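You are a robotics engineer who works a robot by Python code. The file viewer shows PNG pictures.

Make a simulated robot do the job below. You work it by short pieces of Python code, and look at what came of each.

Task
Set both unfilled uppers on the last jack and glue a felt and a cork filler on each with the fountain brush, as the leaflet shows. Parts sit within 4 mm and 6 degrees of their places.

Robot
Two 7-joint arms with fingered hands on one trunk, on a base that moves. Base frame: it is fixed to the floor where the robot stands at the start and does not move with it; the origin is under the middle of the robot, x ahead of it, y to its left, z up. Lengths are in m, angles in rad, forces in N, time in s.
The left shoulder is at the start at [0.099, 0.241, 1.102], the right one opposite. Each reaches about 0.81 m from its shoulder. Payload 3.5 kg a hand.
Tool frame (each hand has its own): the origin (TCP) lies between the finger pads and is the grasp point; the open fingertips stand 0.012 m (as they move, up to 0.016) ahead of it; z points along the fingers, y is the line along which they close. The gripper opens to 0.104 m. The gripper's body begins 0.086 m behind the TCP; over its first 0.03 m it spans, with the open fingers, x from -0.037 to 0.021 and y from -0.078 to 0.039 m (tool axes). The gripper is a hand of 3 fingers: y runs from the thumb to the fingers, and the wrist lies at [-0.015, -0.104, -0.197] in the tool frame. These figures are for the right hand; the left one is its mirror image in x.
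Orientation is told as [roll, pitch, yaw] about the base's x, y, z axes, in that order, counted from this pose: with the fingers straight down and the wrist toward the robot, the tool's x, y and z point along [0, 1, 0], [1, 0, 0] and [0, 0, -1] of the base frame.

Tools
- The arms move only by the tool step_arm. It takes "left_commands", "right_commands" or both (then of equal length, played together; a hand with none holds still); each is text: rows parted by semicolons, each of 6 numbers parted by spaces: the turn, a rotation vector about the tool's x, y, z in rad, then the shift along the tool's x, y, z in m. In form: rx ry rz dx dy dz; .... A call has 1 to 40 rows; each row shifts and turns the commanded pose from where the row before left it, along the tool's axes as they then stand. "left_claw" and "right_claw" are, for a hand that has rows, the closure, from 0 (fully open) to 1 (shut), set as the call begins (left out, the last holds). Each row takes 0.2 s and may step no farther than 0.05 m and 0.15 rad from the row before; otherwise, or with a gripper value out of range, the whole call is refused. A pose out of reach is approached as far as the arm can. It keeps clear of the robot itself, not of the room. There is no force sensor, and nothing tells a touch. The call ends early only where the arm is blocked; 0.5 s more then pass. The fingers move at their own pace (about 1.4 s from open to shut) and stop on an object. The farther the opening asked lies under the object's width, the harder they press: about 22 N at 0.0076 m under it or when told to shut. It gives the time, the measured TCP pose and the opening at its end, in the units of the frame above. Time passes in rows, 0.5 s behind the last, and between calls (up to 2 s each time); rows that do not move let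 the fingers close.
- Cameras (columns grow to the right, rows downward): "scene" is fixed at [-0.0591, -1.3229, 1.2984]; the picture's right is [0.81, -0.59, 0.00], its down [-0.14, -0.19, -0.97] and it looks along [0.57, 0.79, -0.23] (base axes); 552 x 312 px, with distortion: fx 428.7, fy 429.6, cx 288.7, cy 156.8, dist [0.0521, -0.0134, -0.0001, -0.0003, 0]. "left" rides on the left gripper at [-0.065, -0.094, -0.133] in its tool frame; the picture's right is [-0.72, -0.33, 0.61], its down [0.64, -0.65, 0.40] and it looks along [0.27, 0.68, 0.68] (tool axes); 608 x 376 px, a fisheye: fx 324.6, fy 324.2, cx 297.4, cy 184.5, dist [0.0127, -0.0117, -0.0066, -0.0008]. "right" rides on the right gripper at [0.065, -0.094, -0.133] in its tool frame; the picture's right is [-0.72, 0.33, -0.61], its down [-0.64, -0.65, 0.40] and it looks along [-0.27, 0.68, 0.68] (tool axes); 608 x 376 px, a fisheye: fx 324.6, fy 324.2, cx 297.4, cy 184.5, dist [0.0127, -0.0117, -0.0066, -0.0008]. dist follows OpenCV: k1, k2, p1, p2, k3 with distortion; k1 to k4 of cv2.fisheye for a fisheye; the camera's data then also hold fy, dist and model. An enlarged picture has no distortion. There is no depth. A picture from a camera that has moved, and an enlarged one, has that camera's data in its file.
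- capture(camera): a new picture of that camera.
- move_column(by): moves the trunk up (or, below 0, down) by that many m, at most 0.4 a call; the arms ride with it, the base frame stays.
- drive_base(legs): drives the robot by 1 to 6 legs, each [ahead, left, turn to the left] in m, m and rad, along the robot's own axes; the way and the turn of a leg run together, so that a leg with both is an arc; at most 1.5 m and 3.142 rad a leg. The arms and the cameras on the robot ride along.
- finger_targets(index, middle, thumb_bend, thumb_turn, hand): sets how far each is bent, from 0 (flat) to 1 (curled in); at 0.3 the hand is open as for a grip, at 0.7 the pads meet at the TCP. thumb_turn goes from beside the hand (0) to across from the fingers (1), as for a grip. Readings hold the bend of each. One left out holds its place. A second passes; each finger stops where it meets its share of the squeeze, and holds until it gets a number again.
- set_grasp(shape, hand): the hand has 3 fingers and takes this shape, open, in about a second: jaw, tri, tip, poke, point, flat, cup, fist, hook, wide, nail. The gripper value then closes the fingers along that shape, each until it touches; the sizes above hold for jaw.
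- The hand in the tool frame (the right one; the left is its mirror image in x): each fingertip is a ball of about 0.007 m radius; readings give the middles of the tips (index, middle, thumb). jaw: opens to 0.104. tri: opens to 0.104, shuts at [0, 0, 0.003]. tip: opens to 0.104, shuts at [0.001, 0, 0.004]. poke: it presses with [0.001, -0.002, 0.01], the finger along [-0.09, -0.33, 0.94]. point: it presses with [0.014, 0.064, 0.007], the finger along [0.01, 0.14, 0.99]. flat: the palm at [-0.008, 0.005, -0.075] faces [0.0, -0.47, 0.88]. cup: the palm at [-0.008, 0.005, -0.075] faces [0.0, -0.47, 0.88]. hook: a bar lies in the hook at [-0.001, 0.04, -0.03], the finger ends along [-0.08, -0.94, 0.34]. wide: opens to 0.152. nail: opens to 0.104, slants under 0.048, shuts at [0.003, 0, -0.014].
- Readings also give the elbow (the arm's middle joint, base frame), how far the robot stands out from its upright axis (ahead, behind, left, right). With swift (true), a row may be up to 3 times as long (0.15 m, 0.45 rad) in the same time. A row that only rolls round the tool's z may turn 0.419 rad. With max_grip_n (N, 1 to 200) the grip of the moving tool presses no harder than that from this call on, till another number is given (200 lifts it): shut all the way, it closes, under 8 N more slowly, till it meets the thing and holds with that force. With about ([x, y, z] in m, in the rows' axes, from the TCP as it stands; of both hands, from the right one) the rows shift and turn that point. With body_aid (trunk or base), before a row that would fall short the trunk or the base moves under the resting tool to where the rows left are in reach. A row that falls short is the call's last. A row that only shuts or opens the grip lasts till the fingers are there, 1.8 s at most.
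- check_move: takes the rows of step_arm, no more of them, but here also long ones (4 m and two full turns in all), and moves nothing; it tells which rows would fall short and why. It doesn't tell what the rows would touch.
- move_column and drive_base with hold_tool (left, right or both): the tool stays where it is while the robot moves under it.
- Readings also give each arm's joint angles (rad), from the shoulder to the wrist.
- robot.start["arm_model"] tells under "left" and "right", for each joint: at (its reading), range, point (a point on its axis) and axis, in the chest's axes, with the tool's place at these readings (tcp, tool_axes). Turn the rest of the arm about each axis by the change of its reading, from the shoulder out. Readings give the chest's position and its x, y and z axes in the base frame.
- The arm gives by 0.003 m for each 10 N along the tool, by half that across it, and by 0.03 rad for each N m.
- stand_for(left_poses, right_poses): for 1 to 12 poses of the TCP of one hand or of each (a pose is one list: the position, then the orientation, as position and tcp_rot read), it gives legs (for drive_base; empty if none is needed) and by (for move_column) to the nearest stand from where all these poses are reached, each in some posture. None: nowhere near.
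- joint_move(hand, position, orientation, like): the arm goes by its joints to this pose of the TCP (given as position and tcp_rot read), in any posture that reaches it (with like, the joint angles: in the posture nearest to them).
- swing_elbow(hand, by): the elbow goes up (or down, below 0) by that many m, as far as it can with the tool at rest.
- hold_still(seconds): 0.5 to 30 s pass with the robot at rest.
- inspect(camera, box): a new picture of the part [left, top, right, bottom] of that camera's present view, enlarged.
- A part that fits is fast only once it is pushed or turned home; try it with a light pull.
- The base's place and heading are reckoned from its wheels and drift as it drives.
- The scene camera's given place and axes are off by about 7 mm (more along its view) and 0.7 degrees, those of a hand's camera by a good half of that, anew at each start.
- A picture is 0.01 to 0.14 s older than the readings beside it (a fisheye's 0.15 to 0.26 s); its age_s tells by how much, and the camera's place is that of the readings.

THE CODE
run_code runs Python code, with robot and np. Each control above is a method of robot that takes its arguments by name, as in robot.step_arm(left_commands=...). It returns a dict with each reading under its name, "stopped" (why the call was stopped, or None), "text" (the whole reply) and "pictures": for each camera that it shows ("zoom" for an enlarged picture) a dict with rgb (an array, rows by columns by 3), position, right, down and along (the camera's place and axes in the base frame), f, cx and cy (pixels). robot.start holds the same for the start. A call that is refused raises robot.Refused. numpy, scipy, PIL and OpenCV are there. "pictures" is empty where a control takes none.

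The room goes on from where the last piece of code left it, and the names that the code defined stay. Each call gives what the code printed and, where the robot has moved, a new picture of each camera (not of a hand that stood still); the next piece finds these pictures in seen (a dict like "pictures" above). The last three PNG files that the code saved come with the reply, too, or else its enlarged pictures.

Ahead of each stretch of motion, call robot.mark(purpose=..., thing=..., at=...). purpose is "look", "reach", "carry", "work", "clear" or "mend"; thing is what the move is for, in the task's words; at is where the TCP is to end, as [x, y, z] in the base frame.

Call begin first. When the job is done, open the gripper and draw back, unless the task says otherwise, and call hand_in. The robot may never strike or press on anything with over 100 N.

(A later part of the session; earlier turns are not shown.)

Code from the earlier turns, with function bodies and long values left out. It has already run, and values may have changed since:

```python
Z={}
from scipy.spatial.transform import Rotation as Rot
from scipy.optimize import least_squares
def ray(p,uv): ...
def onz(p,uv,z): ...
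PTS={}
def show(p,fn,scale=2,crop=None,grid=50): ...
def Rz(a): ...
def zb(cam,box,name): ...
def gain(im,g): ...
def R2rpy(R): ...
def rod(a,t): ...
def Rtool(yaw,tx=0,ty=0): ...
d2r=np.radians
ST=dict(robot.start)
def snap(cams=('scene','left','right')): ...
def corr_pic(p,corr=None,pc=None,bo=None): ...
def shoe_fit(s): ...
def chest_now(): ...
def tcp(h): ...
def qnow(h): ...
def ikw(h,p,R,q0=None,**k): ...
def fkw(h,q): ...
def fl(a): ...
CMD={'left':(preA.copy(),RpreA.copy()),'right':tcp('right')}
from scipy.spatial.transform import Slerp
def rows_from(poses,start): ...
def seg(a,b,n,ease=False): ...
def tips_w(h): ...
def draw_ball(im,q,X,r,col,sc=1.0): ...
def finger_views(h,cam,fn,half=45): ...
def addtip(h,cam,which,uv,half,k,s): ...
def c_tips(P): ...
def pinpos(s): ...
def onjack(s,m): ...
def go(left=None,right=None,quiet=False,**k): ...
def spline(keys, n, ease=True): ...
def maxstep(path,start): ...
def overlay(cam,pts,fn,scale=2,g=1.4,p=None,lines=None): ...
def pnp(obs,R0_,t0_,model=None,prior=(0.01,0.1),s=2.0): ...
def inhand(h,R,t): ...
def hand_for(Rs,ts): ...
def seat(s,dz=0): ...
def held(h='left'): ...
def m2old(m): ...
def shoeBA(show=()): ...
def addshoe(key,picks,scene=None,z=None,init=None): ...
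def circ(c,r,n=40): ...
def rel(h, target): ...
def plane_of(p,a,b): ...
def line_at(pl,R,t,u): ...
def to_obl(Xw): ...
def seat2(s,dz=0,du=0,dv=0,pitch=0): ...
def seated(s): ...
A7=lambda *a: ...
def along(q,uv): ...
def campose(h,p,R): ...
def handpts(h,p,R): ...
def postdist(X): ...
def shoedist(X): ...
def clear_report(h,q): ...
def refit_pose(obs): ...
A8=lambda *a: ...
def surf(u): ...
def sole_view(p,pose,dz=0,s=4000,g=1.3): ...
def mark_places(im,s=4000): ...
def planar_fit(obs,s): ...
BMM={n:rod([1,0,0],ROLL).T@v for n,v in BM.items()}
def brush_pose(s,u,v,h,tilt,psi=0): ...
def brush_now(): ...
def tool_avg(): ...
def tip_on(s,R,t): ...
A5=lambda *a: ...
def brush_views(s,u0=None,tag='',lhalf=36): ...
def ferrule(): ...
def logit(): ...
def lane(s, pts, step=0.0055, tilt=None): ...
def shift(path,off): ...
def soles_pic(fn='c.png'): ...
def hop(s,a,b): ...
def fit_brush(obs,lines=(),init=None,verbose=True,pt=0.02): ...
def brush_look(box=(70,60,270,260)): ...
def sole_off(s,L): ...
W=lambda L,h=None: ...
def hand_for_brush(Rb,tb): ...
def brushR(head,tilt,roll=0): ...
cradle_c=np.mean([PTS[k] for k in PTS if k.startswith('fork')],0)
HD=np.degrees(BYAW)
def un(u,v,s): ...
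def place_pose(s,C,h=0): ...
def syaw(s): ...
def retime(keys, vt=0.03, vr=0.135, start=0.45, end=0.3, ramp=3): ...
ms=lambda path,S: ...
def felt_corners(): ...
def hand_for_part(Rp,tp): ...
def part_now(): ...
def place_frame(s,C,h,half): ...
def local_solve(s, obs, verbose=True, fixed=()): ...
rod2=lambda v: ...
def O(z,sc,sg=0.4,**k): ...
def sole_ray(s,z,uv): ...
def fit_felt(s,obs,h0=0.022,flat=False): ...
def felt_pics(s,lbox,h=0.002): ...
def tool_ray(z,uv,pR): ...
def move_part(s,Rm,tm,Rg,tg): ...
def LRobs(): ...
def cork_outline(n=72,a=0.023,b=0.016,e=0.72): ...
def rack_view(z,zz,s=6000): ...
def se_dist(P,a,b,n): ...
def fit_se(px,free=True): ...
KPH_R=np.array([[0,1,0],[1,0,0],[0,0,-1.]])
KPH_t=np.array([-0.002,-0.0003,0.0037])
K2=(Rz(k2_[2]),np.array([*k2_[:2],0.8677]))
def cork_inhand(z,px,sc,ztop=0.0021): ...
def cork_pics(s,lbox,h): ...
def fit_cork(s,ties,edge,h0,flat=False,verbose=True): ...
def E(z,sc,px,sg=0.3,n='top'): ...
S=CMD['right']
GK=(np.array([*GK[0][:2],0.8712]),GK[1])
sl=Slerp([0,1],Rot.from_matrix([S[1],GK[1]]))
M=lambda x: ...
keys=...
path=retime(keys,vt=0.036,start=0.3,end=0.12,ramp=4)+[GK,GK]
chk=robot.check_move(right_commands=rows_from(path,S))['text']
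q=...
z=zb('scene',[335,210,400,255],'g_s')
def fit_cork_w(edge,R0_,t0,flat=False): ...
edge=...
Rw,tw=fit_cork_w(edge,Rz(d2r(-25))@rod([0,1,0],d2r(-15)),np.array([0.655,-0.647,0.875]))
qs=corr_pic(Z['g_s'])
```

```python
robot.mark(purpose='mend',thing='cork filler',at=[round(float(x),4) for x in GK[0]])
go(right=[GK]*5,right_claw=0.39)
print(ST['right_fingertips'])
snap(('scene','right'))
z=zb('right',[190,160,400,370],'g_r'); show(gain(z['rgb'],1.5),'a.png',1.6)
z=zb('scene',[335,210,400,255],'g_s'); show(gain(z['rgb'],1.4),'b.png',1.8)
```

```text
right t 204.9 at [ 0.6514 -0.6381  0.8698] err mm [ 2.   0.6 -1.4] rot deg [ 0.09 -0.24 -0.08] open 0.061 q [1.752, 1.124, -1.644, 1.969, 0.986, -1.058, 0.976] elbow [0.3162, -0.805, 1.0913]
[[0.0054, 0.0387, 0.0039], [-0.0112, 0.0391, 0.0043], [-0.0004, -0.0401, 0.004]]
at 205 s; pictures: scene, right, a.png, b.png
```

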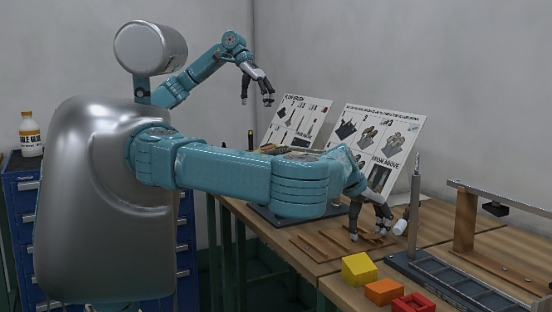

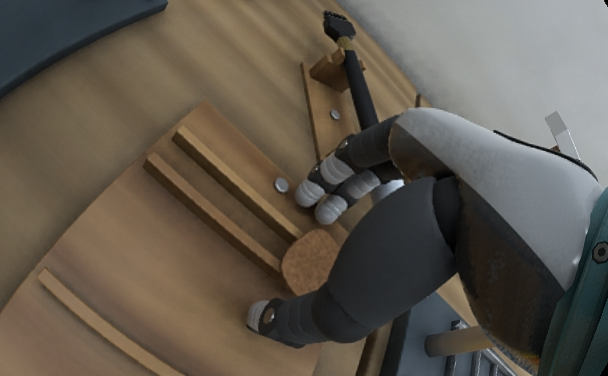

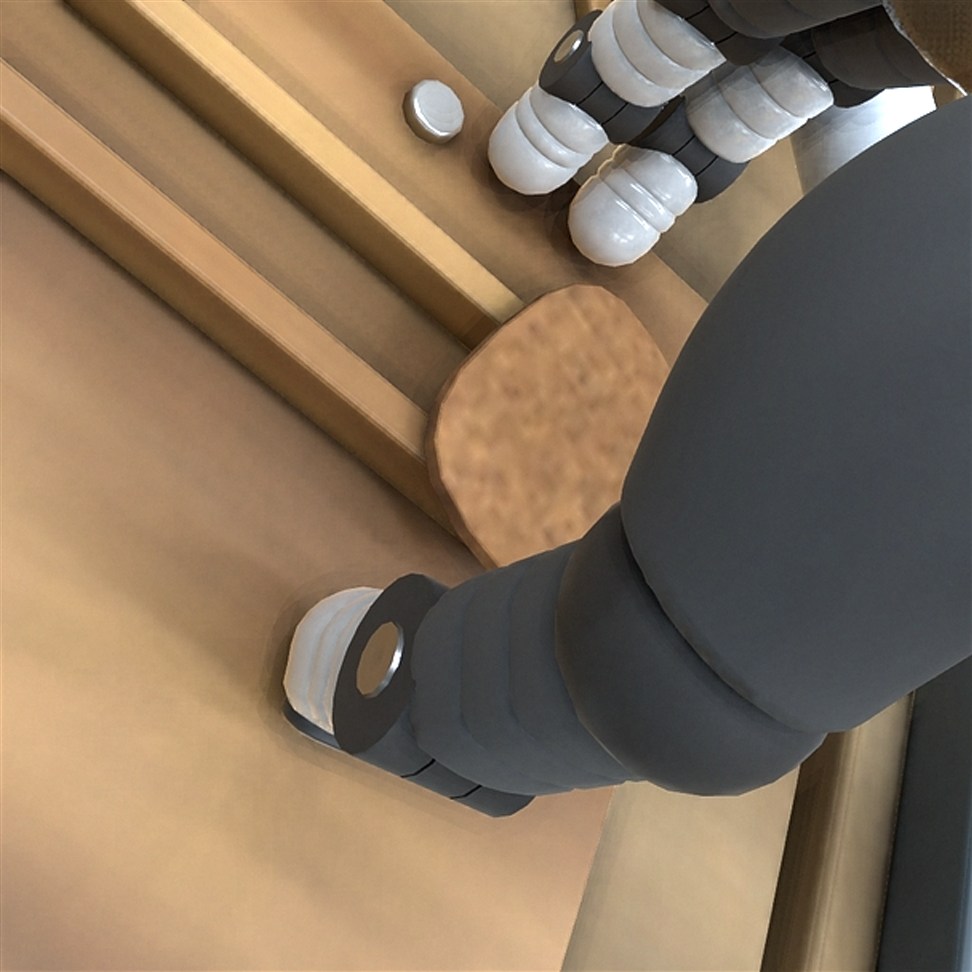

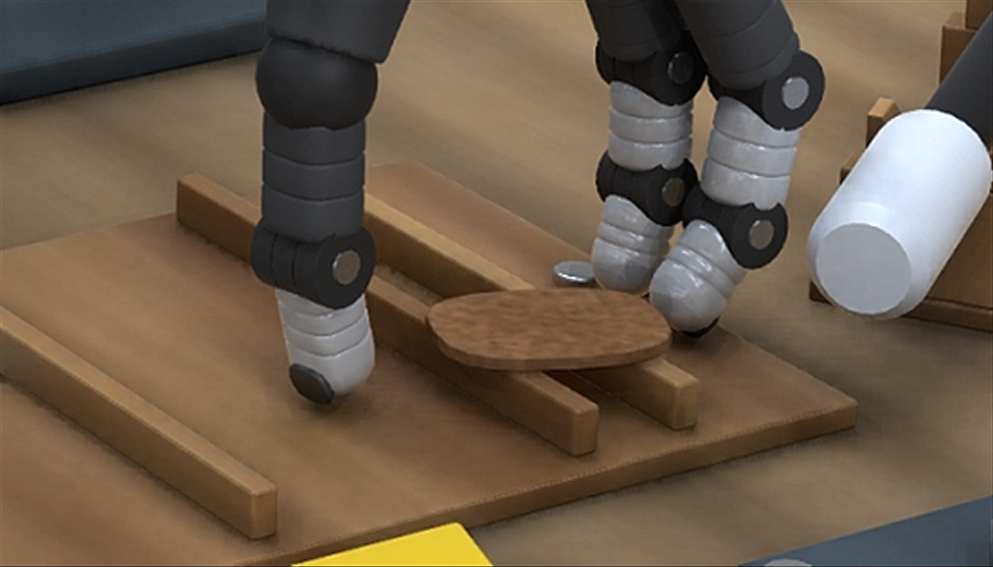

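```python
edge=E('g_r',1.6,[(580,285),(548,293),(510,320),(470,355),(443,395),(433,440),(440,475),(465,525),(495,563),(605,288),(630,310),(660,350)],0.8)+E('g_s',1.8,[(428,315),(440,301),(480,292),(560,288),(610,291),(645,302),(668,325),(664,340),(630,353),(560,359),(490,359),(452,349),(435,333)],0.3)
Rw,tw=fit_cork_w(edge,Rz(d2r(-22)),np.array([0.653,-0.65,0.8691]),flat=True)
Rw2,tw2=fit_cork_w(edge[12:],Rz(d2r(-22)),np.array([0.653,-0.65,0.8691]),flat=True)
qs=corr_pic(Z['g_s'])
print('bulb end',onz(qs,un(862,267,1.8),0.8872),'r',46/1.8/qs['f']*np.linalg.norm(qs['position']-[0.68,-0.7,0.887]),'body r',76/1.8/qs['f']*np.linalg.norm(qs['position']-[0.69,-0.7,0.887]))
z=zb('right',[280,0,440,230],'bb')
Rb=brushR(HD,0); 
for off in (0,):
    pts={k:Rb@v+cradle_c for k,v in BMM.items()}
    overlay('right',pts,'a.png',scale=1.6,p=z)
z=zb('scene',[365,190,445,250],'bb_s'); overlay('scene',pts,'b.png',scale=1.8,p=z)
```

```text
cork top centre [ 0.6501 -0.6527  0.8693] rpy [  0.   -0.  -27.6] max res 1.9
cork top centre [ 0.6507 -0.6522  0.8691] rpy [  0.    0.  -26.6] max res 1.6
bulb end [ 0.6867 -0.6974  0.8872] r 0.009010570656343447 body r 0.014987019682721744
at 205 s; pictures: a.png, b.png
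```

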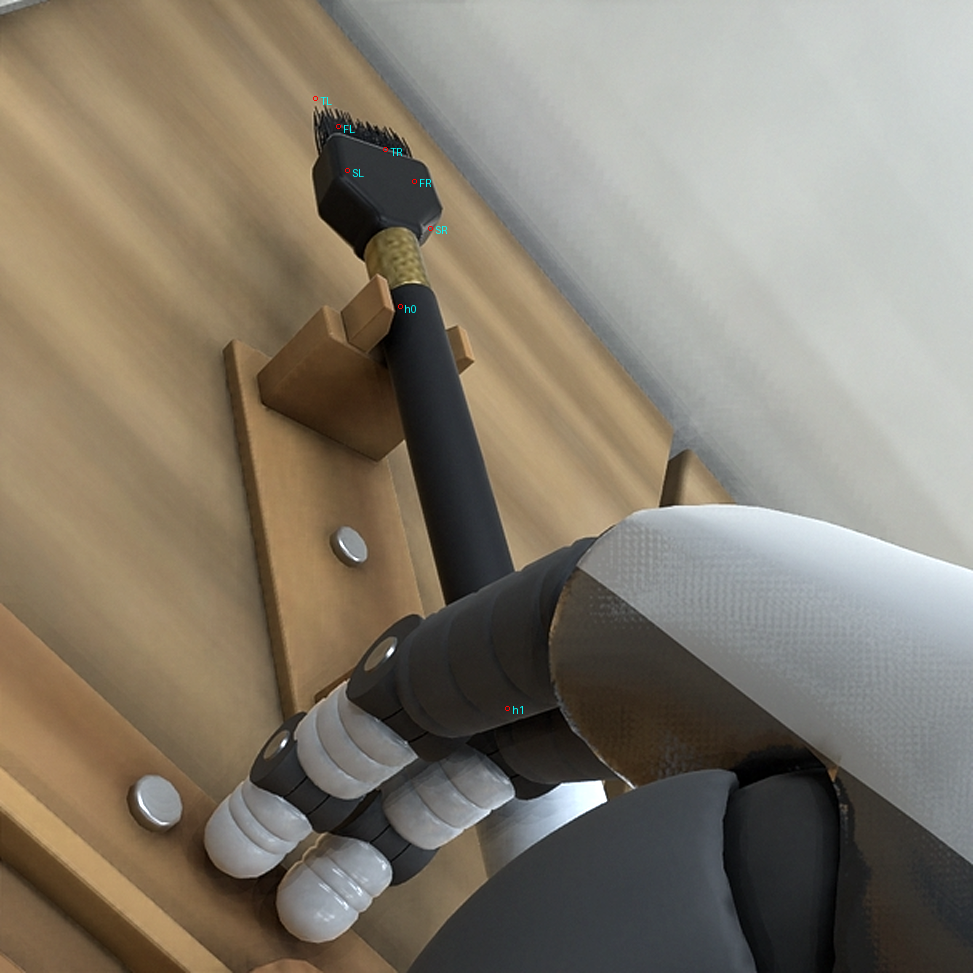

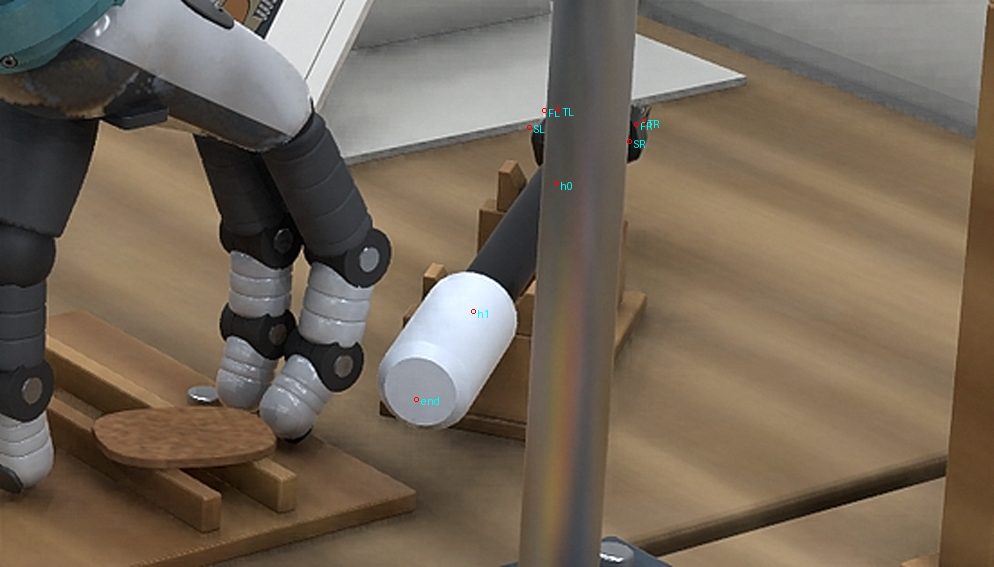

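```python
p,R=GK; qs=corr_pic(Z['g_s'])
def onplane_tool(q,uv,xt):
    o=R.T@(q['position']-p); d=R.T@ray(q,uv)[0]; return ((o+d*(xt-o[0])/d[0])*1000).round(1)
for nm,uv,xt in [('mid ball',(688,293),-0.0112),('mid cap1',(761,233),-0.0205),('mid cap2',(795,90),-0.0225),('idx ball',(630,262),0.006),('idx cap1',(672,190),0.0),('idx cap2',(680,68),0.001),('th ball',(332,358),-0.0005),('th cap',(346,265),-0.009),('th nail',(322,405),0),('mid nail',(694,337),-0.011)]:
    print(nm,onplane_tool(qs,un(*uv,1.8),xt))
z=zb('scene',[320,170,410,255],'hand_s'); show(gain(z['rgb'],1.5),'a.png',1.8)
print(PTS['post'])
```

```text
mid ball [-11.2  40.2   4.9]
mid cap1 [-20.5  49.7  -9. ]
mid cap2 [-22.5  54.7 -38.3]
idx ball [ 6.  40.5  4.8]
idx cap1 [  0.   45.1 -11.6]
idx cap2 [  1.   46.6 -36.6]
th ball [ -0.5 -39.5   4.6]
th cap [ -9.  -43.8 -18.4]
th nail [  0.  -41.2  14.1]
mid nail [-11.   42.5  14.8]
[ 0.6423 -0.7769  1.0968]
at 205 s; pictures: a.png
```

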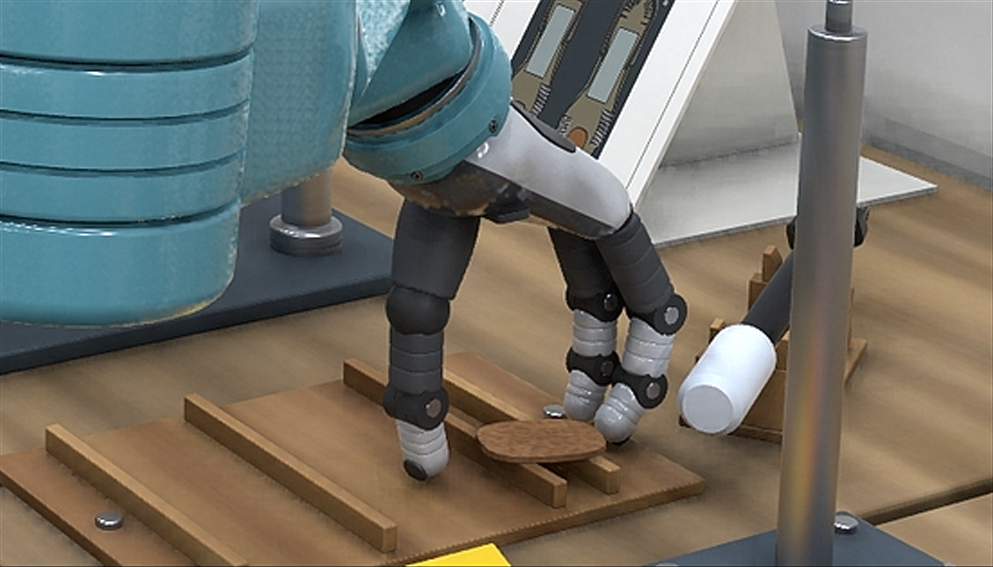

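```python
def fing(op):
    h=op/2+0.008; e=(0.063-op)*0.11
    P=[];r=[]
    for a,b,c in [((0.006,h,0.004),(0.0085,h+0.0085+e,-0.010),(0.0095,h+0.012+2.5*e,-0.038)),((-0.011,h,0.004),(-0.014,h+0.0085+e,-0.010),(-0.0155,h+0.012+2.5*e,-0.038)),((-0.0005,-h,0.0035),(-0.001,-h-0.005-e,-0.018),(-0.001,-h-0.005-2*e,-0.055))]:
        a,b,c=map(np.array,(a,b,c)); P+=[a,(a+b)/2,b,(2*b+c)/3,(b+2*c)/3,c]; r+=[0.0073,0.0073,0.009,0.008,0.008,0.0095]
    return np.array(P),np.array(r)
BE=np.array([0.684,-0.699,0.888]); bd=np.array([np.cos(d2r(27.7)),np.sin(d2r(27.7)),0])
def d_brush(X):
    a=(X-BE)@bd; rad=np.linalg.norm(X-BE-a[:,None]*bd,axis=1)
    d1=np.hypot(np.maximum(rad-0.0125,0),np.maximum(np.maximum(-a,a-0.064),0)); d2=np.hypot(np.maximum(rad-0.007,0),np.maximum(np.maximum(0.06-a,a-0.24),0))
    m=(X-cradle_c)@Rz(d2r(27.7)); d3=np.linalg.norm(np.maximum(np.abs(m-[-0.045,0,-0.014])-[0.005,0.021,0.0185],0),axis=1)
    return np.minimum(np.minimum(d1,d2),d3)
RAILS=[(np.array([0.6333,-0.6781]),np.array([0.6497,-0.5535])),(np.array([0.6567,-0.6814]),np.array([0.6738,-0.5563]))]
def d_rails(X):
    out=[]
    for a,b in RAILS:
        e=(b-a)/np.linalg.norm(b-a); n=np.array([e[1],-e[0]]); m=X[:,:2]-(a+b)/2
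        out.append(np.linalg.norm(np.maximum(np.c_[abs(m@e)-0.066,abs(m@n)-0.003,X[:,2]-0.8662],0),axis=1))
    return np.min(out,0)
KC=np.array([0.6504,-0.6525,0.8692]); KH=d2r(-27.2)
def d_cork(X,c=None,h=None):
    c=KC if c is None else c; m=(X-c)@Rz(KH if h is None else h); OL=cork_outline(180,0.0229,0.016,2/2.86)
    dd=np.min(np.linalg.norm(m[:,None,:2]-OL[None,:,:2],axis=2),1)*(se_dist(m[:,:2],0.0229,0.016,2.86)>0)
    return np.hypot(dd,np.maximum(abs(m[:,2]+0.0015)-0.0015,0))
P,r=fing(0.063); TB=P[12]
TH0=np.array([0.6448,-0.6805,0.8705]); rd=np.array([0.133,0.991,0]); print(d_rails(TH0[None]),d_cork(TH0[None]))
res=[]
for yaw in range(10,61,10):
  for phi in (0,10,20,30):
    for lean in (0,10,20):
        R=Rtool(d2r(yaw),d2r(-phi),d2r(-lean)); p=TH0-R@TB; X=p+P@R.T
        H,hr=handpts('right',p,R)
        res.append((yaw,phi,lean,np.degrees(Rot.from_matrix(R@GK[1].T).magnitude()),(d_brush(X)-r).min(),(d_rails(X)-r)[:12].min(),(postdist(H)-hr).min(),X[0,2],H[-1]))
for x in sorted(res,key=lambda x:x[3]):
    if x[4]>0.01 and x[5]>0.005 and x[6]>0.025: print(x[:3],np.round(x[3:8],3),x[8].round(3))
```

```text
[0.0097] [0.0118]
(20, 30, 10) [41.994  0.012  0.05   0.058  0.908] [ 0.495 -0.724  1.012]
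(30, 10, 20) [43.188  0.011  0.035  0.059  0.881] [ 0.535 -0.686  1.05 ]
(30, 20, 10) [43.188  0.014  0.04   0.036  0.896] [ 0.526 -0.732  1.037]
(30, 30, 0) [46.144  0.015  0.049  0.026  0.91 ] [ 0.517 -0.771  1.012]
(40, 0, 10) [46.503  0.014  0.026  0.027  0.869] [ 0.582 -0.706  1.07 ]
(20, 30, 20) [46.748  0.017  0.046  0.07   0.905] [ 0.486 -0.701  1.008]
(30, 20, 20) [47.713  0.019  0.037  0.059  0.893] [ 0.511 -0.708  1.032]
(30, 30, 10) [49.089  0.021  0.045  0.043  0.908] [ 0.504 -0.75   1.012]
(40, 0, 20) [49.463  0.017  0.027  0.056  0.868] [ 0.56  -0.68   1.064]
(40, 10, 20) [51.953  0.023  0.026  0.049  0.881] [ 0.537 -0.705  1.05 ]
(30, 30, 20) [53.662  0.027  0.04   0.061  0.905] [ 0.492 -0.728  1.008]
(40, 20, 20) [56.03   0.029  0.029  0.046  0.893] [ 0.518 -0.73   1.032]
(40, 30, 10) [57.015  0.03   0.04   0.028  0.908] [ 0.519 -0.773  1.012]
(50, 0, 20) [58.698  0.03   0.015  0.049  0.868] [ 0.561 -0.695  1.064]
(50, 10, 20) [61.077  0.03   0.016  0.038  0.881] [ 0.543 -0.724  1.05 ]
(40, 30, 20) [61.376  0.03   0.035  0.047  0.905] [ 0.503 -0.754  1.008]
(50, 20, 20) [64.79   0.03   0.022  0.032  0.893] [ 0.529 -0.752  1.032]
(50, 30, 20) [69.624  0.03   0.032  0.031  0.905] [ 0.518 -0.778  1.008]
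(60, 10, 20) [70.419  0.03   0.008  0.027  0.881] [ 0.552 -0.741  1.05 ]
at 205 s; pictures: none, as the robot has not moved
```

```python
OL=cork_outline(720,0.0229,0.016,2/2.86)[:,:2]
def sim_push(th0,d,L,mu=1.0,c=0.016,rb=0.0067):
    C=KC[:2].copy(); h=KH; th=th0[:2].copy(); d=d[:2]; out=[]
    for i in range(int(L/0.0001)):
        th=th+d*0.0001; W=OL@Rz(h)[:2,:2].T+C; j=np.argmin(np.linalg.norm(W-th,axis=1)); dist=np.linalg.norm(W[j]-th)
        if dist<rb:
            n=(W[j]-th)/dist; r_=W[j]-C; J=np.array([-r_[1],r_[0]]); A=np.eye(2)+np.outer(J,J)/c**2
            f=np.linalg.solve(A,d); t=np.array([-n[1],n[0]])
            if abs(f@t)>mu*(f@n): f=n+mu*np.sign(f@t)*t
            f=f*(rb-dist)/((A@f)@n); C=C+f; h+=J@f/c**2
        if i%50==49: out.append((round((i+1)*0.1),C.round(4).tolist(),round(float(np.degrees(h)),1)))
    return out
for x0 in (0.6435,0.6448,0.646,0.6472):
    for mu in (0.3,1.0):
        print(x0,mu,sim_push(np.array([x0,-0.6805]),rd,0.035,mu)[3::1])
def grip_clear(C,h,op=0.054):
    PH=Rz(d2r(92))@np.diag([1,-1,-1.]); R=Rz(h)@PH.T; p=np.array([C[0],C[1],0.8690])-R@[-0.0014,0,0.0036]; P,r=fing(op); X=p+P@R.T
    return (d_brush(X)-r).min().round(4),(d_rails(fing(0.040)[0]@R.T+p)-r).min().round(4)
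for C,h in [((0.654,-0.630),-27),((0.654,-0.630),-15),((0.653,-0.635),-15),((0.653,-0.635),-5),((0.656,-0.625),-27)]: print(C,h,grip_clear(C,d2r(h)))
```

```text
0.6435 0.3 [(20, [0.6529, -0.6385], -29.1), (25, [0.6539, -0.6337], -29.9), (30, [0.6549, -0.6288], -30.8), (35, [0.656, -0.624], -31.8)]
0.6435 1.0 [(20, [0.6529, -0.6385], -29.2), (25, [0.6538, -0.6336], -30.0), (30, [0.6547, -0.6287], -31.0), (35, [0.6556, -0.6238], -32.0)]
0.6448 0.3 [(20, [0.6524, -0.6378], -27.2), (25, [0.6531, -0.6329], -27.3), (30, [0.6538, -0.6279], -27.3), (35, [0.6545, -0.623], -27.4)]
0.6448 1.0 [(20, [0.6523, -0.6378], -27.0), (25, [0.6529, -0.6328], -26.9), (30, [0.6536, -0.6279], -26.7), (35, [0.6542, -0.6229], -26.6)]
0.646 0.3 [(20, [0.6519, -0.6373], -25.1), (25, [0.6523, -0.6324], -24.3), (30, [0.6527, -0.6274], -23.4), (35, [0.6531, -0.6224], -22.4)]
0.646 1.0 [(20, [0.6518, -0.6373], -25.1), (25, [0.6522, -0.6323], -24.3), (30, [0.6526, -0.6274], -23.4), (35, [0.653, -0.6224], -22.4)]
0.6472 0.3 [(20, [0.6514, -0.6369], -23.0), (25, [0.6516, -0.632], -21.5), (30, [0.6517, -0.6271], -19.7), (35, [0.6518, -0.6222], -17.8)]
0.6472 1.0 [(20, [0.6513, -0.6369], -23.1), (25, [0.6514, -0.6319], -21.5), (30, [0.6516, -0.627], -19.7), (35, [0.6516, -0.6221], -17.8)]
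(0.654, -0.63) -27 (np.float64(0.0101), np.float64(0.0023))
(0.654, -0.63) -15 (np.float64(0.0147), np.float64(0.0036))
(0.653, -0.635) -15 (np.float64(0.0108), np.float64(0.004))
(0.653, -0.635) -5 (np.float64(0.016), np.float64(0.0042))
(0.656, -0.625) -27 (np.float64(0.0136), np.float64(0.0011))
at 205 s; pictures: none, as the robot has not moved
```

```python
RP=Rtool(d2r(38),d2r(-8),d2r(-15)); TH0=np.array([0.6463,-0.6812,0.8718]); P0=TH0-RP@TB
S=CMD['right']; sl=Slerp([0,1],Rot.from_matrix([S[1],RP])); M=lambda x:sl(x).as_matrix()
def at_thumb(X,R): return (np.array(X)-R@TB,R)
th=S[0]+S[1]@TB
keys=[S,at_thumb(th+[0,0,0.013],M(0.02)),at_thumb([0.622,-0.657,0.888],M(0.45)),at_thumb([0.642,-0.679,0.886],M(0.93)),at_thumb(TH0+[0,0,0.006],RP),(P0,RP)]
path=retime(keys,vt=0.012,vr=0.135,start=0.6,end=0.3,ramp=2)+[(P0,RP)]
print(len(path),ms(path,S)); chk=robot.check_move(right_commands=rows_from(path,S))['text']; print(chk)
q=qnow('right'); ok=True
for p,R in path:
    X=p+P@R.T; q,err,mg,PP=ikw('right',p,R,q); v=[(d_brush(X)-r).min(),(d_rails(X)-r).min(),(d_cork(X)-r).min()]; print(np.round(v,4),X[12].round(4),round(mg,2),clear_report('right',q))
```

```text
11 (np.float64(0.009139037379026417), np.float64(0.12948032778026186))
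every row is in reach
right fingertips at the last pose, as now bent (base frame): [[0.702, -0.626, 0.879], [0.712, -0.639, 0.884], [0.645, -0.681, 0.871]]
[0.0105 0.0172 0.0079] [ 0.61   -0.6353  0.8745] 0.54 tcp [ 0.649 -0.638  0.878] elbow [ 0.31 -0.8   1.07] post 0.084 shoes 0.089
[0.0131 0.0218 0.014 ] [ 0.6104 -0.6367  0.8833] 0.53 tcp [ 0.65  -0.638  0.887] elbow [ 0.31 -0.8   1.06] post 0.084 shoes 0.091
[0.0164 0.0221 0.0156] [ 0.6142 -0.6446  0.8874] 0.54 tcp [ 0.653 -0.641  0.893] elbow [ 0.31 -0.8   1.06] post 0.078 shoes 0.103
[0.0188 0.019  0.0135] [ 0.6191 -0.6527  0.8882] 0.56 tcp [ 0.657 -0.645  0.895] elbow [ 0.3  -0.81  1.06] post 0.070 shoes 0.116
[0.0192 0.0156 0.0121] [ 0.6245 -0.6605  0.8876] 0.58 tcp [ 0.661 -0.648  0.895] elbow [ 0.3  -0.81  1.05] post 0.063 shoes 0.130
[0.0195 0.0134 0.012 ] [ 0.6303 -0.6682  0.8869] 0.61 tcp [ 0.665 -0.651  0.895] elbow [ 0.29 -0.81  1.05] post 0.055 shoes 0.133
[0.0201 0.0128 0.0127] [ 0.6371 -0.6753  0.8863] 0.64 tcp [ 0.669 -0.654  0.895] elbow [ 0.29 -0.81  1.05] post 0.047 shoes 0.131
[0.0175 0.0113 0.0105] [ 0.645  -0.6806  0.8826] 0.69 tcp [ 0.674 -0.655  0.891] elbow [ 0.29 -0.81  1.04] post 0.039 shoes 0.127
[0.0165 0.0043 0.0059] [ 0.6463 -0.6812  0.8753] 0.7 tcp [ 0.675 -0.655  0.884] elbow [ 0.29 -0.81  1.04] post 0.037 shoes 0.127
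[0.0157 0.0019 0.0048] [ 0.6463 -0.6812  0.8718] 0.7 tcp [ 0.675 -0.655  0.88 ] elbow [ 0.29 -0.8   1.03] post 0.037 shoes 0.127
[0.0157 0.0019 0.0048] [ 0.6463 -0.6812  0.8718] 0.7 tcp [ 0.675 -0.655  0.88 ] elbow [ 0.29 -0.8   1.03] post 0.037 shoes 0.127
at 205 s; pictures: scene
```

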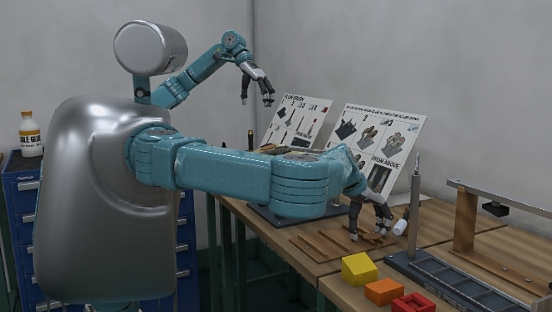

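```python
robot.mark(purpose='mend',thing='cork filler',at=[round(float(x),4) for x in P0+rd*0.032])
go(right=path)
snap(('scene','right'))
X=P0+P@RP.T
z=zb('scene',[345,210,410,255],'g_s'); overlay('scene',{'th':X[12],'i':X[0],'m':X[6]},'b.png',scale=1.8,p=z)
z=zb('right',[190,160,400,370],'g_r'); show(gain(z['rgb'],1.5),'a.png',1.6)
```

```text
right t 207.2 at [ 0.6772 -0.6539  0.8806] err mm [2.2 1.3 0.3] rot deg [ 0.05 -0.12  0.08] open 0.061 q [1.794, 1.206, -1.7, 1.819, 1.452, -0.625, -0.246] elbow [0.2932, -0.8167, 1.0905]
at 207 s; pictures: scene, right, b.png, a.png
```

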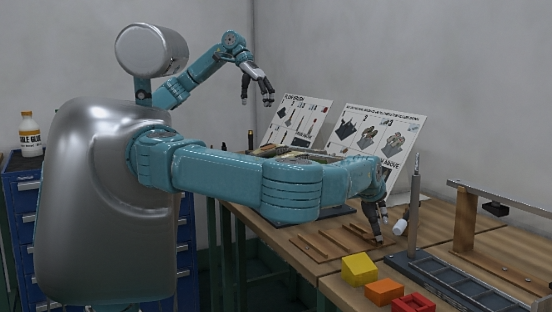

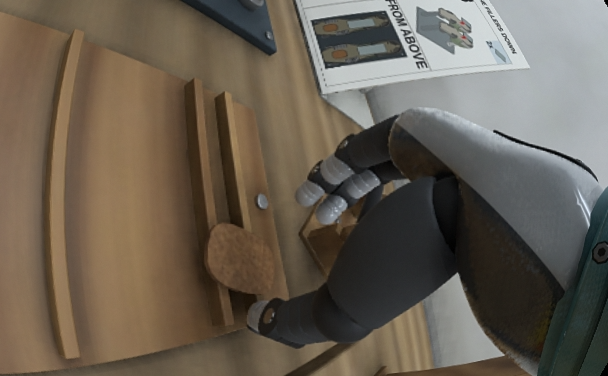

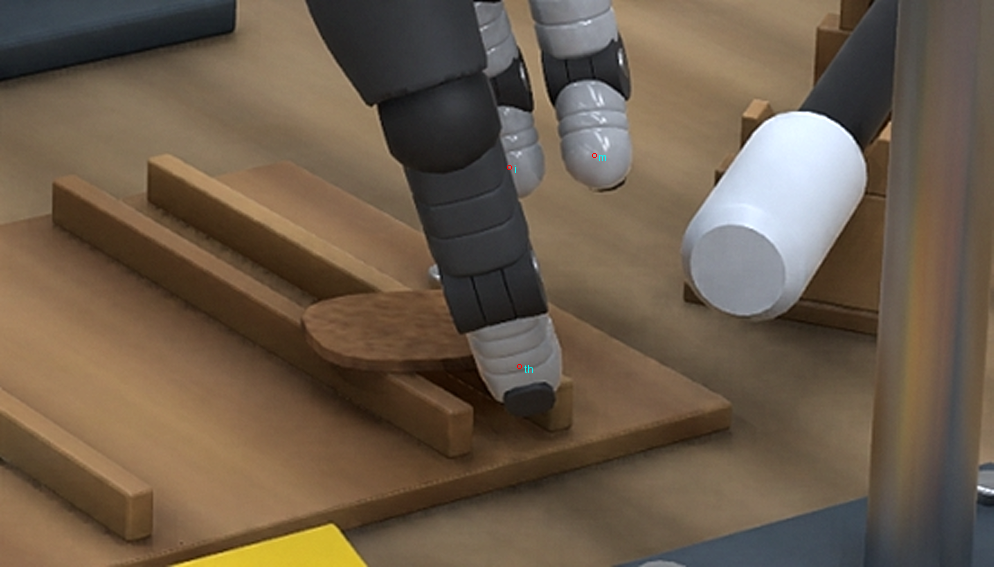

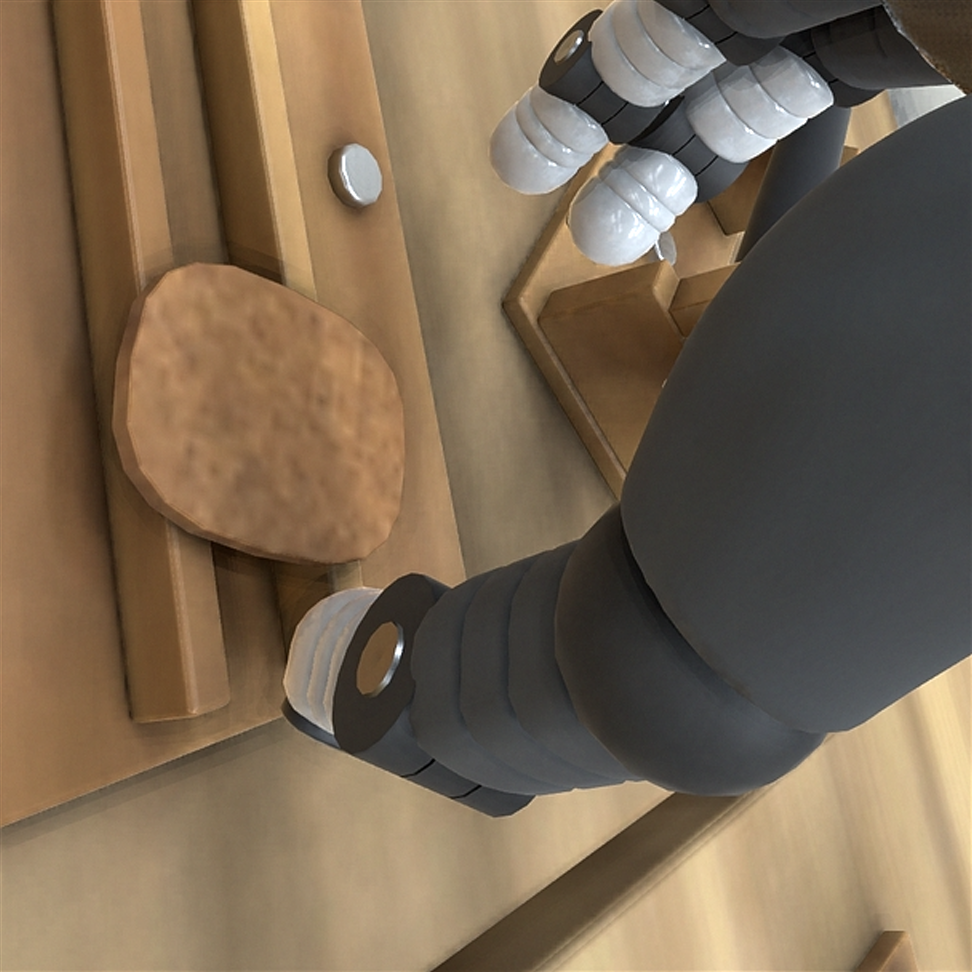

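```python
P1=(P0+rd*0.032+[-0.0003,0,0],RP)
go(right=seg(CMD['right'],P1,7,True)+[P1])
snap(('scene','right'))
z=zb('scene',[335,210,400,255],'g_s'); show(gain(z['rgb'],1.4),'b.png',1.8)
z=zb('right',[190,160,400,370],'g_r'); show(gain(z['rgb'],1.5),'a.png',1.6)
```

```text
right t 209.3 at [ 0.6781 -0.6239  0.8793] err mm [-0.9 -0.4 -1. ] rot deg [ 0.13 -0.05  0.09] open 0.061 q [1.789, 1.148, -1.712, 1.861, 1.316, -0.63, -0.073] elbow [0.3073, -0.8073, 1.0975]
at 209 s; pictures: scene, right, b.png, a.png
```

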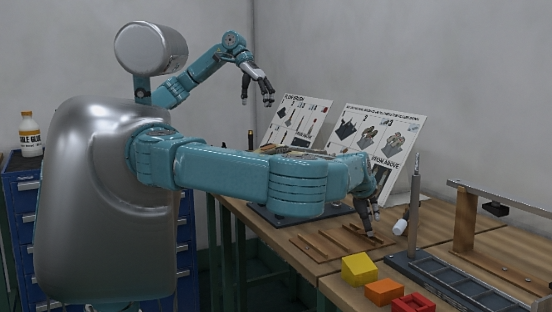

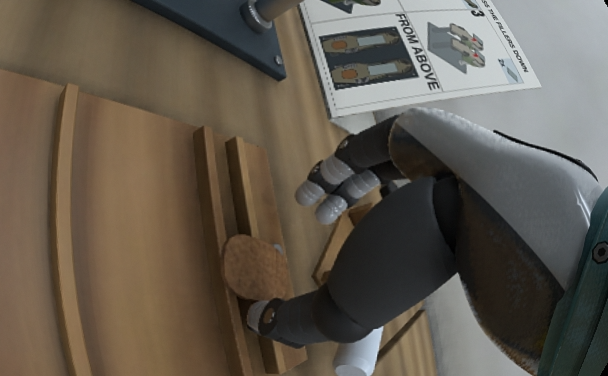

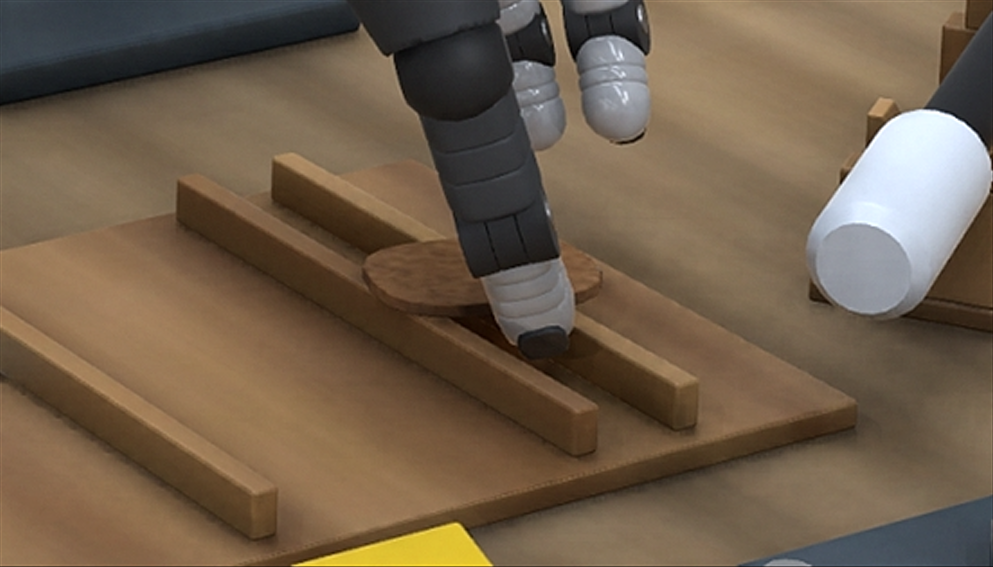

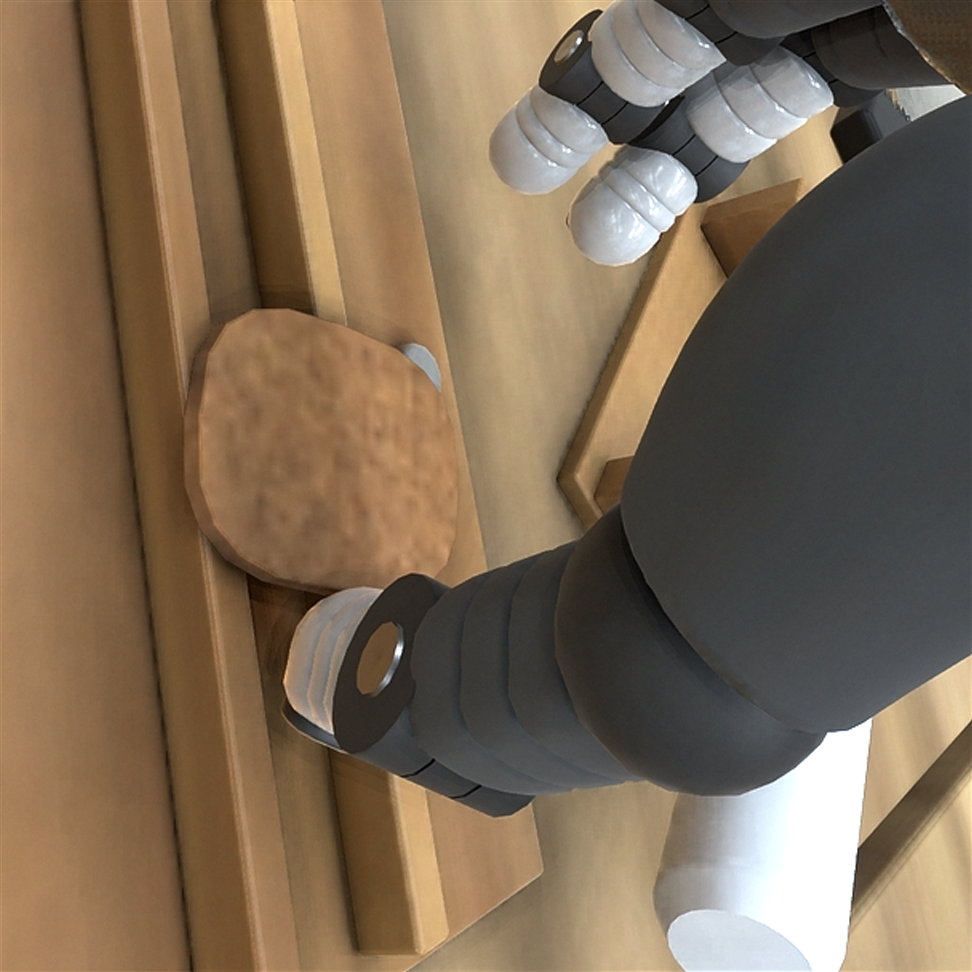

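```python
edge=E('g_r',1.6,[(255,309),(290,309),(340,326),(395,349),(425,372),(444,398),(457,460),(456,520),(447,565),(225,326),(208,355),(199,420),(200,485),(215,525),(250,560),(300,582)],0.6)+E('g_s',1.8,[(364,266),(375,253),(410,243),(450,239),(570,247),(592,258),(602,272),(596,285),(372,286),(400,301),(440,306),(475,305)],0.3)
Rw,tw=fit_cork_w(edge,Rz(d2r(-20)),np.array([0.653,-0.627,0.8691]),flat=True)
Rw2,tw2=fit_cork_w(edge[16:],Rz(d2r(-20)),np.array([0.653,-0.627,0.8691]),flat=True)
Rw3,tw3=fit_cork_w(edge[:16],Rz(d2r(-20)),np.array([0.653,-0.627,0.8691]),flat=True)
h=np.arctan2(Rw3[1,0],Rw3[0,0]); print(grip_clear(tw2,h,0.061),grip_clear(tw2,h,0.054))
```

```text
cork top centre [ 0.6584 -0.6274  0.8693] rpy [ -0.   -0.1 -24.3] max res 2.2
cork top centre [ 0.6588 -0.6268  0.8691] rpy [  0.   -0.1 -24.2] max res 2.1
cork top centre [ 0.6588 -0.6277  0.8691] rpy [ -0.    0.  -24.8] max res 0.7
(np.float64(0.0097), np.float64(-0.0014)) (np.float64(0.0114), np.float64(-0.0014))
at 209 s; pictures: none, as the robot has not moved
```

```python
KC=np.array([0.6587,-0.6271,0.8692]); KH=d2r(-24.5); ax=np.array([np.cos(KH),np.sin(KH),0])
PH_R=Rz(d2r(92))@np.diag([1,-1,-1.]); PH_t=np.array([-0.0014,-0.0005,0.0049])
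GK=hand_for_part(Rz(KH),np.array([*KC[:2],0.8677])-ax*0.005); print(GK[0],np.degrees(R2rpy(GK[1])))
S=CMD['right']; sl=Slerp([0,1],Rot.from_matrix([S[1],GK[1]])); M=lambda x:sl(x).as_matrix()
th=S[0]+S[1]@TB; thg=GK[0]+GK[1]@TB
keys=[S,at_thumb(th+[-0.0004,-0.003,0.006],S[1]),at_thumb(th+[-0.003,-0.001,0.017],M(0.1)),((S[0]+GK[0])/2*[1,1,0]+[0,0,0.896],M(0.55)),(GK[0]+[0,0,0.015],M(0.97)),(GK[0]+[0,0,0.006],GK[1]),GK]
path=retime(keys,vt=0.010,vr=0.14,start=0.6,end=0.3,ramp=2)+[GK,GK]
print(len(path),ms(path,S)); chk=robot.check_move(right_commands=rows_from(path,S))['text']; print(chk)
q=qnow('right')
for p,R in path:
    X=p+P@R.T; q,err,mg,PP=ikw('right',p,R,q); v=[(d_brush(X)-r).min(),(d_rails(X)-r).min(),(d_cork(X)-r).min()]; print(np.round(v,4),X[12].round(4),round(mg,2),clear_report('right',q))
```

```text
[ 0.6551 -0.6239  0.8726] [  0.    0.  -22.5]
15 (np.float64(0.008181928572513751), np.float64(0.12782041682757425))
every row is in reach
right fingertips at the last pose, as now bent (base frame): [[0.693, -0.633, 0.868], [0.686, -0.649, 0.868], [0.617, -0.609, 0.869]]
[0.0365 0.0057 0.0055] [ 0.6499 -0.6521  0.8766] 0.65 tcp [ 0.679 -0.626  0.885] elbow [ 0.31 -0.81  1.06] post 0.062 shoes 0.098
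[0.0346 0.0121 0.011 ] [ 0.6493 -0.6527  0.8837] 0.65 tcp [ 0.679 -0.627  0.892] elbow [ 0.3  -0.8   1.05] post 0.062 shoes 0.100
[0.0304 0.0162 0.0144] [ 0.6464 -0.6494  0.8888] 0.62 tcp [ 0.679 -0.628  0.897] elbow [ 0.31 -0.8   1.05] post 0.067 shoes 0.105
[0.0272 0.0153 0.0134] [ 0.6419 -0.644   0.8888] 0.59 tcp [ 0.677 -0.627  0.897] elbow [ 0.31 -0.8   1.04] post 0.075 shoes 0.107
[0.0257 0.0152 0.0128] [ 0.6365 -0.6378  0.8887] 0.56 tcp [ 0.673 -0.625  0.897] elbow [ 0.31 -0.8   1.04] post 0.084 shoes 0.103
[0.0253 0.0158 0.013 ] [ 0.6312 -0.6317  0.8887] 0.53 tcp [ 0.669 -0.624  0.896] elbow [ 0.32 -0.8   1.04] post 0.092 shoes 0.089
[0.0235 0.0174 0.0141] [ 0.627  -0.6265  0.8888] 0.51 tcp [ 0.666 -0.624  0.896] elbow [ 0.32 -0.8   1.05] post 0.098 shoes 0.077
[0.0236 0.0196 0.0161] [ 0.6229 -0.6215  0.8887] 0.5 tcp [ 0.662 -0.624  0.895] elbow [ 0.33 -0.79  1.06] post 0.104 shoes 0.067
[0.0204 0.0213 0.0183] [ 0.6195 -0.6167  0.8879] 0.5 tcp [ 0.658 -0.624  0.893] elbow [ 0.33 -0.79  1.06] post 0.109 shoes 0.058
[0.0162 0.0211 0.014 ] [ 0.6178 -0.6119  0.8853] 0.51 tcp [ 0.655 -0.624  0.889] elbow [ 0.34 -0.79  1.07] post 0.109 shoes 0.051
[0.0128 0.0164 0.0077] [ 0.6184 -0.6094  0.8777] 0.52 tcp [ 0.655 -0.624  0.881] elbow [ 0.35 -0.79  1.07] post 0.106 shoes 0.048
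[0.0126 0.0141 0.0055] [ 0.6185 -0.6093  0.8718] 0.52 tcp [ 0.655 -0.624  0.875] elbow [ 0.35 -0.79  1.07] post 0.106 shoes 0.048
[0.0126 0.0136 0.0053] [ 0.6185 -0.6093  0.8691] 0.52 tcp [ 0.655 -0.624  0.873] elbow [ 0.35 -0.79  1.07] post 0.106 shoes 0.048
[0.0126 0.0136 0.0053] [ 0.6185 -0.6093  0.8691] 0.52 tcp [ 0.655 -0.624  0.873] elbow [ 0.35 -0.79  1.07] post 0.106 shoes 0.048
[0.0126 0.0136 0.0053] [ 0.6185 -0.6093  0.8691] 0.52 tcp [ 0.655 -0.624  0.873] elbow [ 0.35 -0.79  1.07] post 0.106 shoes 0.048
at 209 s; pictures: scene
```

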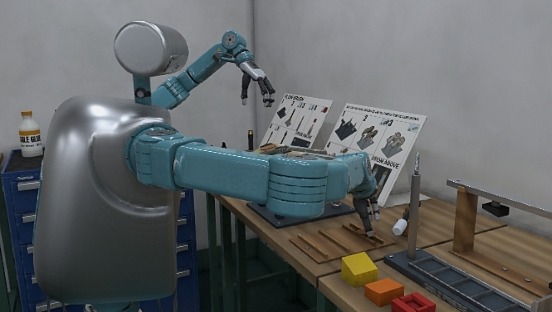

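```python
robot.mark(purpose='mend',thing='cork filler',at=[round(float(x),4) for x in GK[0]])
go(right=path)
snap(('scene','right'))
X=GK[0]+P@GK[1].T
z=zb('scene',[335,210,400,255],'g_s'); overlay('scene',{'th':X[12],'i':X[0],'m':X[6],'c':KC},'b.png',scale=1.8,p=z)
z=zb('right',[190,160,400,370],'g_r'); show(gain(z['rgb'],1.5),'a.png',1.6)
```

```text
right t 212.3 at [ 0.6545 -0.6245  0.8726] err mm [-0.6 -0.6  0. ] rot deg [-0.09  0.22  0.33] open 0.0613 q [1.749, 1.007, -1.627, 1.986, 0.883, -1.312, 1.344] elbow [0.3474, -0.7871, 1.0894]
at 212 s; pictures: scene, right, b.png, a.png
```

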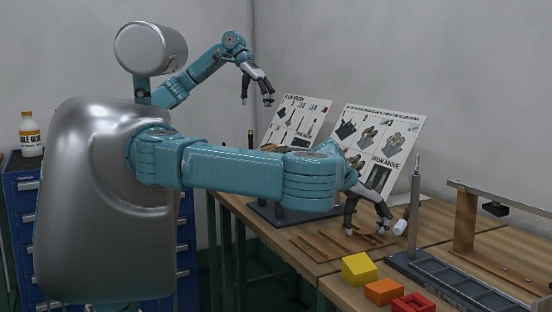

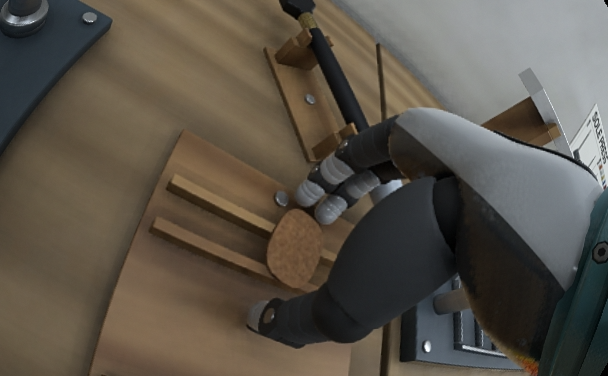

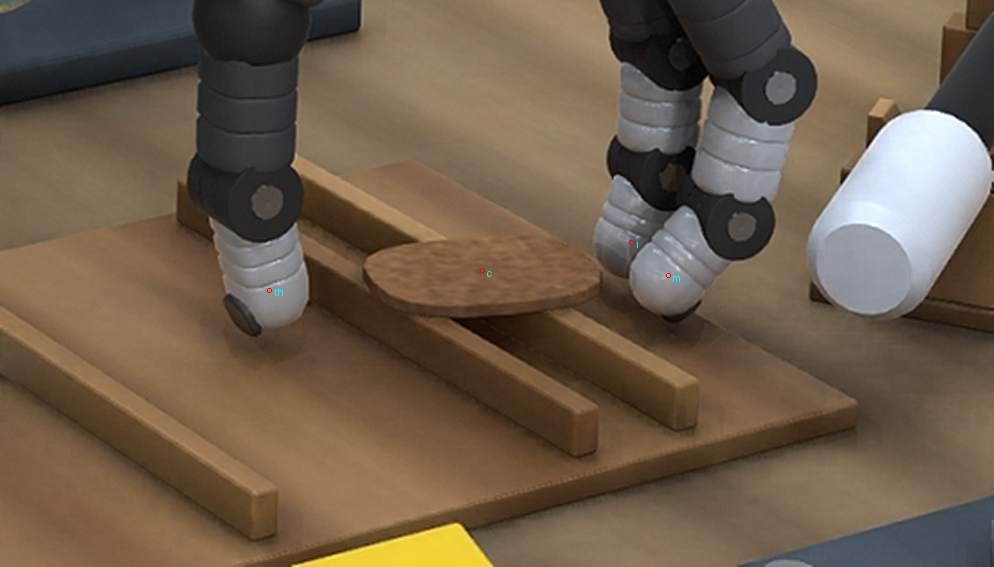

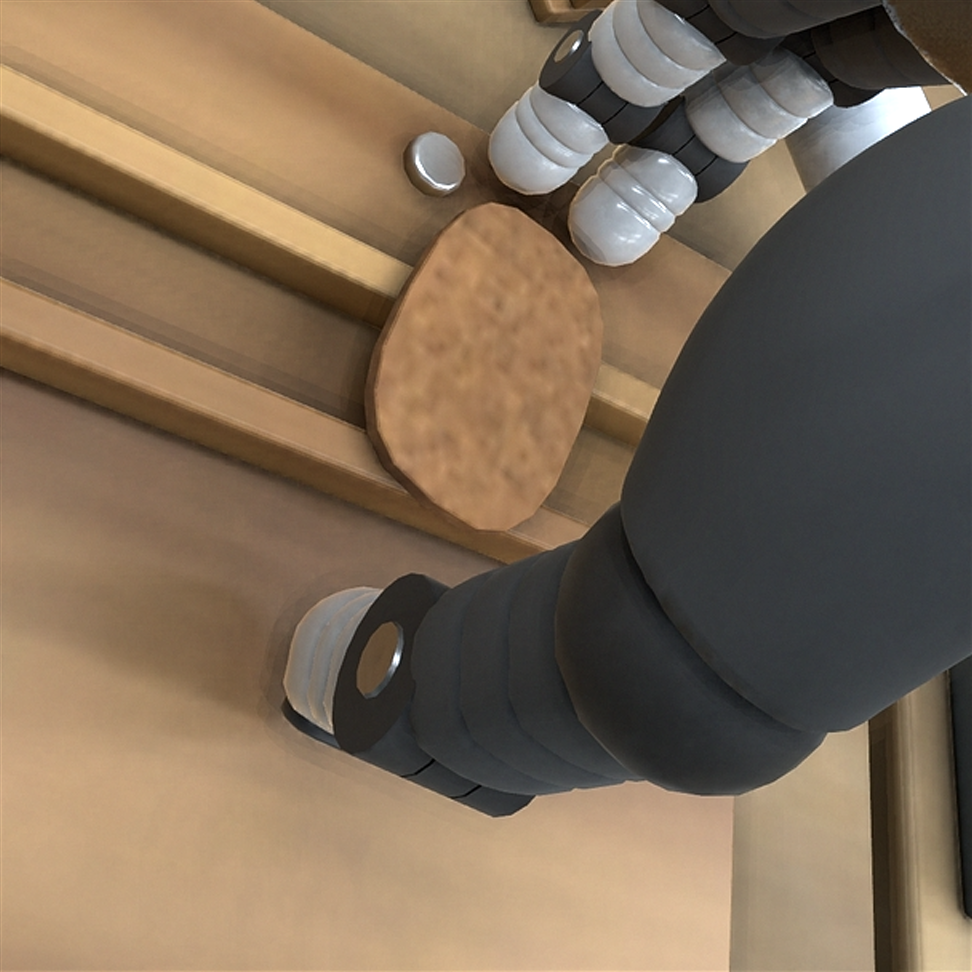

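```python
go(right=[GK]*2,right_claw=0.615,max_grip_n=4)
print(ST['right_fingertips'])
snap(('scene','right'))
z=zb('scene',[335,210,400,255],'g_s'); show(gain(z['rgb'],1.4),'b.png',1.8)
z=zb('right',[190,160,400,370],'g_r'); show(gain(z['rgb'],1.5),'a.png',1.6)
```

```text
right t 213.8 at [ 0.6545 -0.6246  0.8729] err mm [-0.6 -0.7  0.3] rot deg [-0.09  0.22  0.33] open 0.0417 q [1.749, 1.007, -1.627, 1.986, 0.883, -1.312, 1.344] elbow [0.3474, -0.7871, 1.0894]
[[0.006, 0.026, 0.0042], [-0.0108, 0.0262, 0.0037], [0.0001, -0.0303, 0.0023]]
at 214 s; pictures: scene, right, b.png, a.png
```

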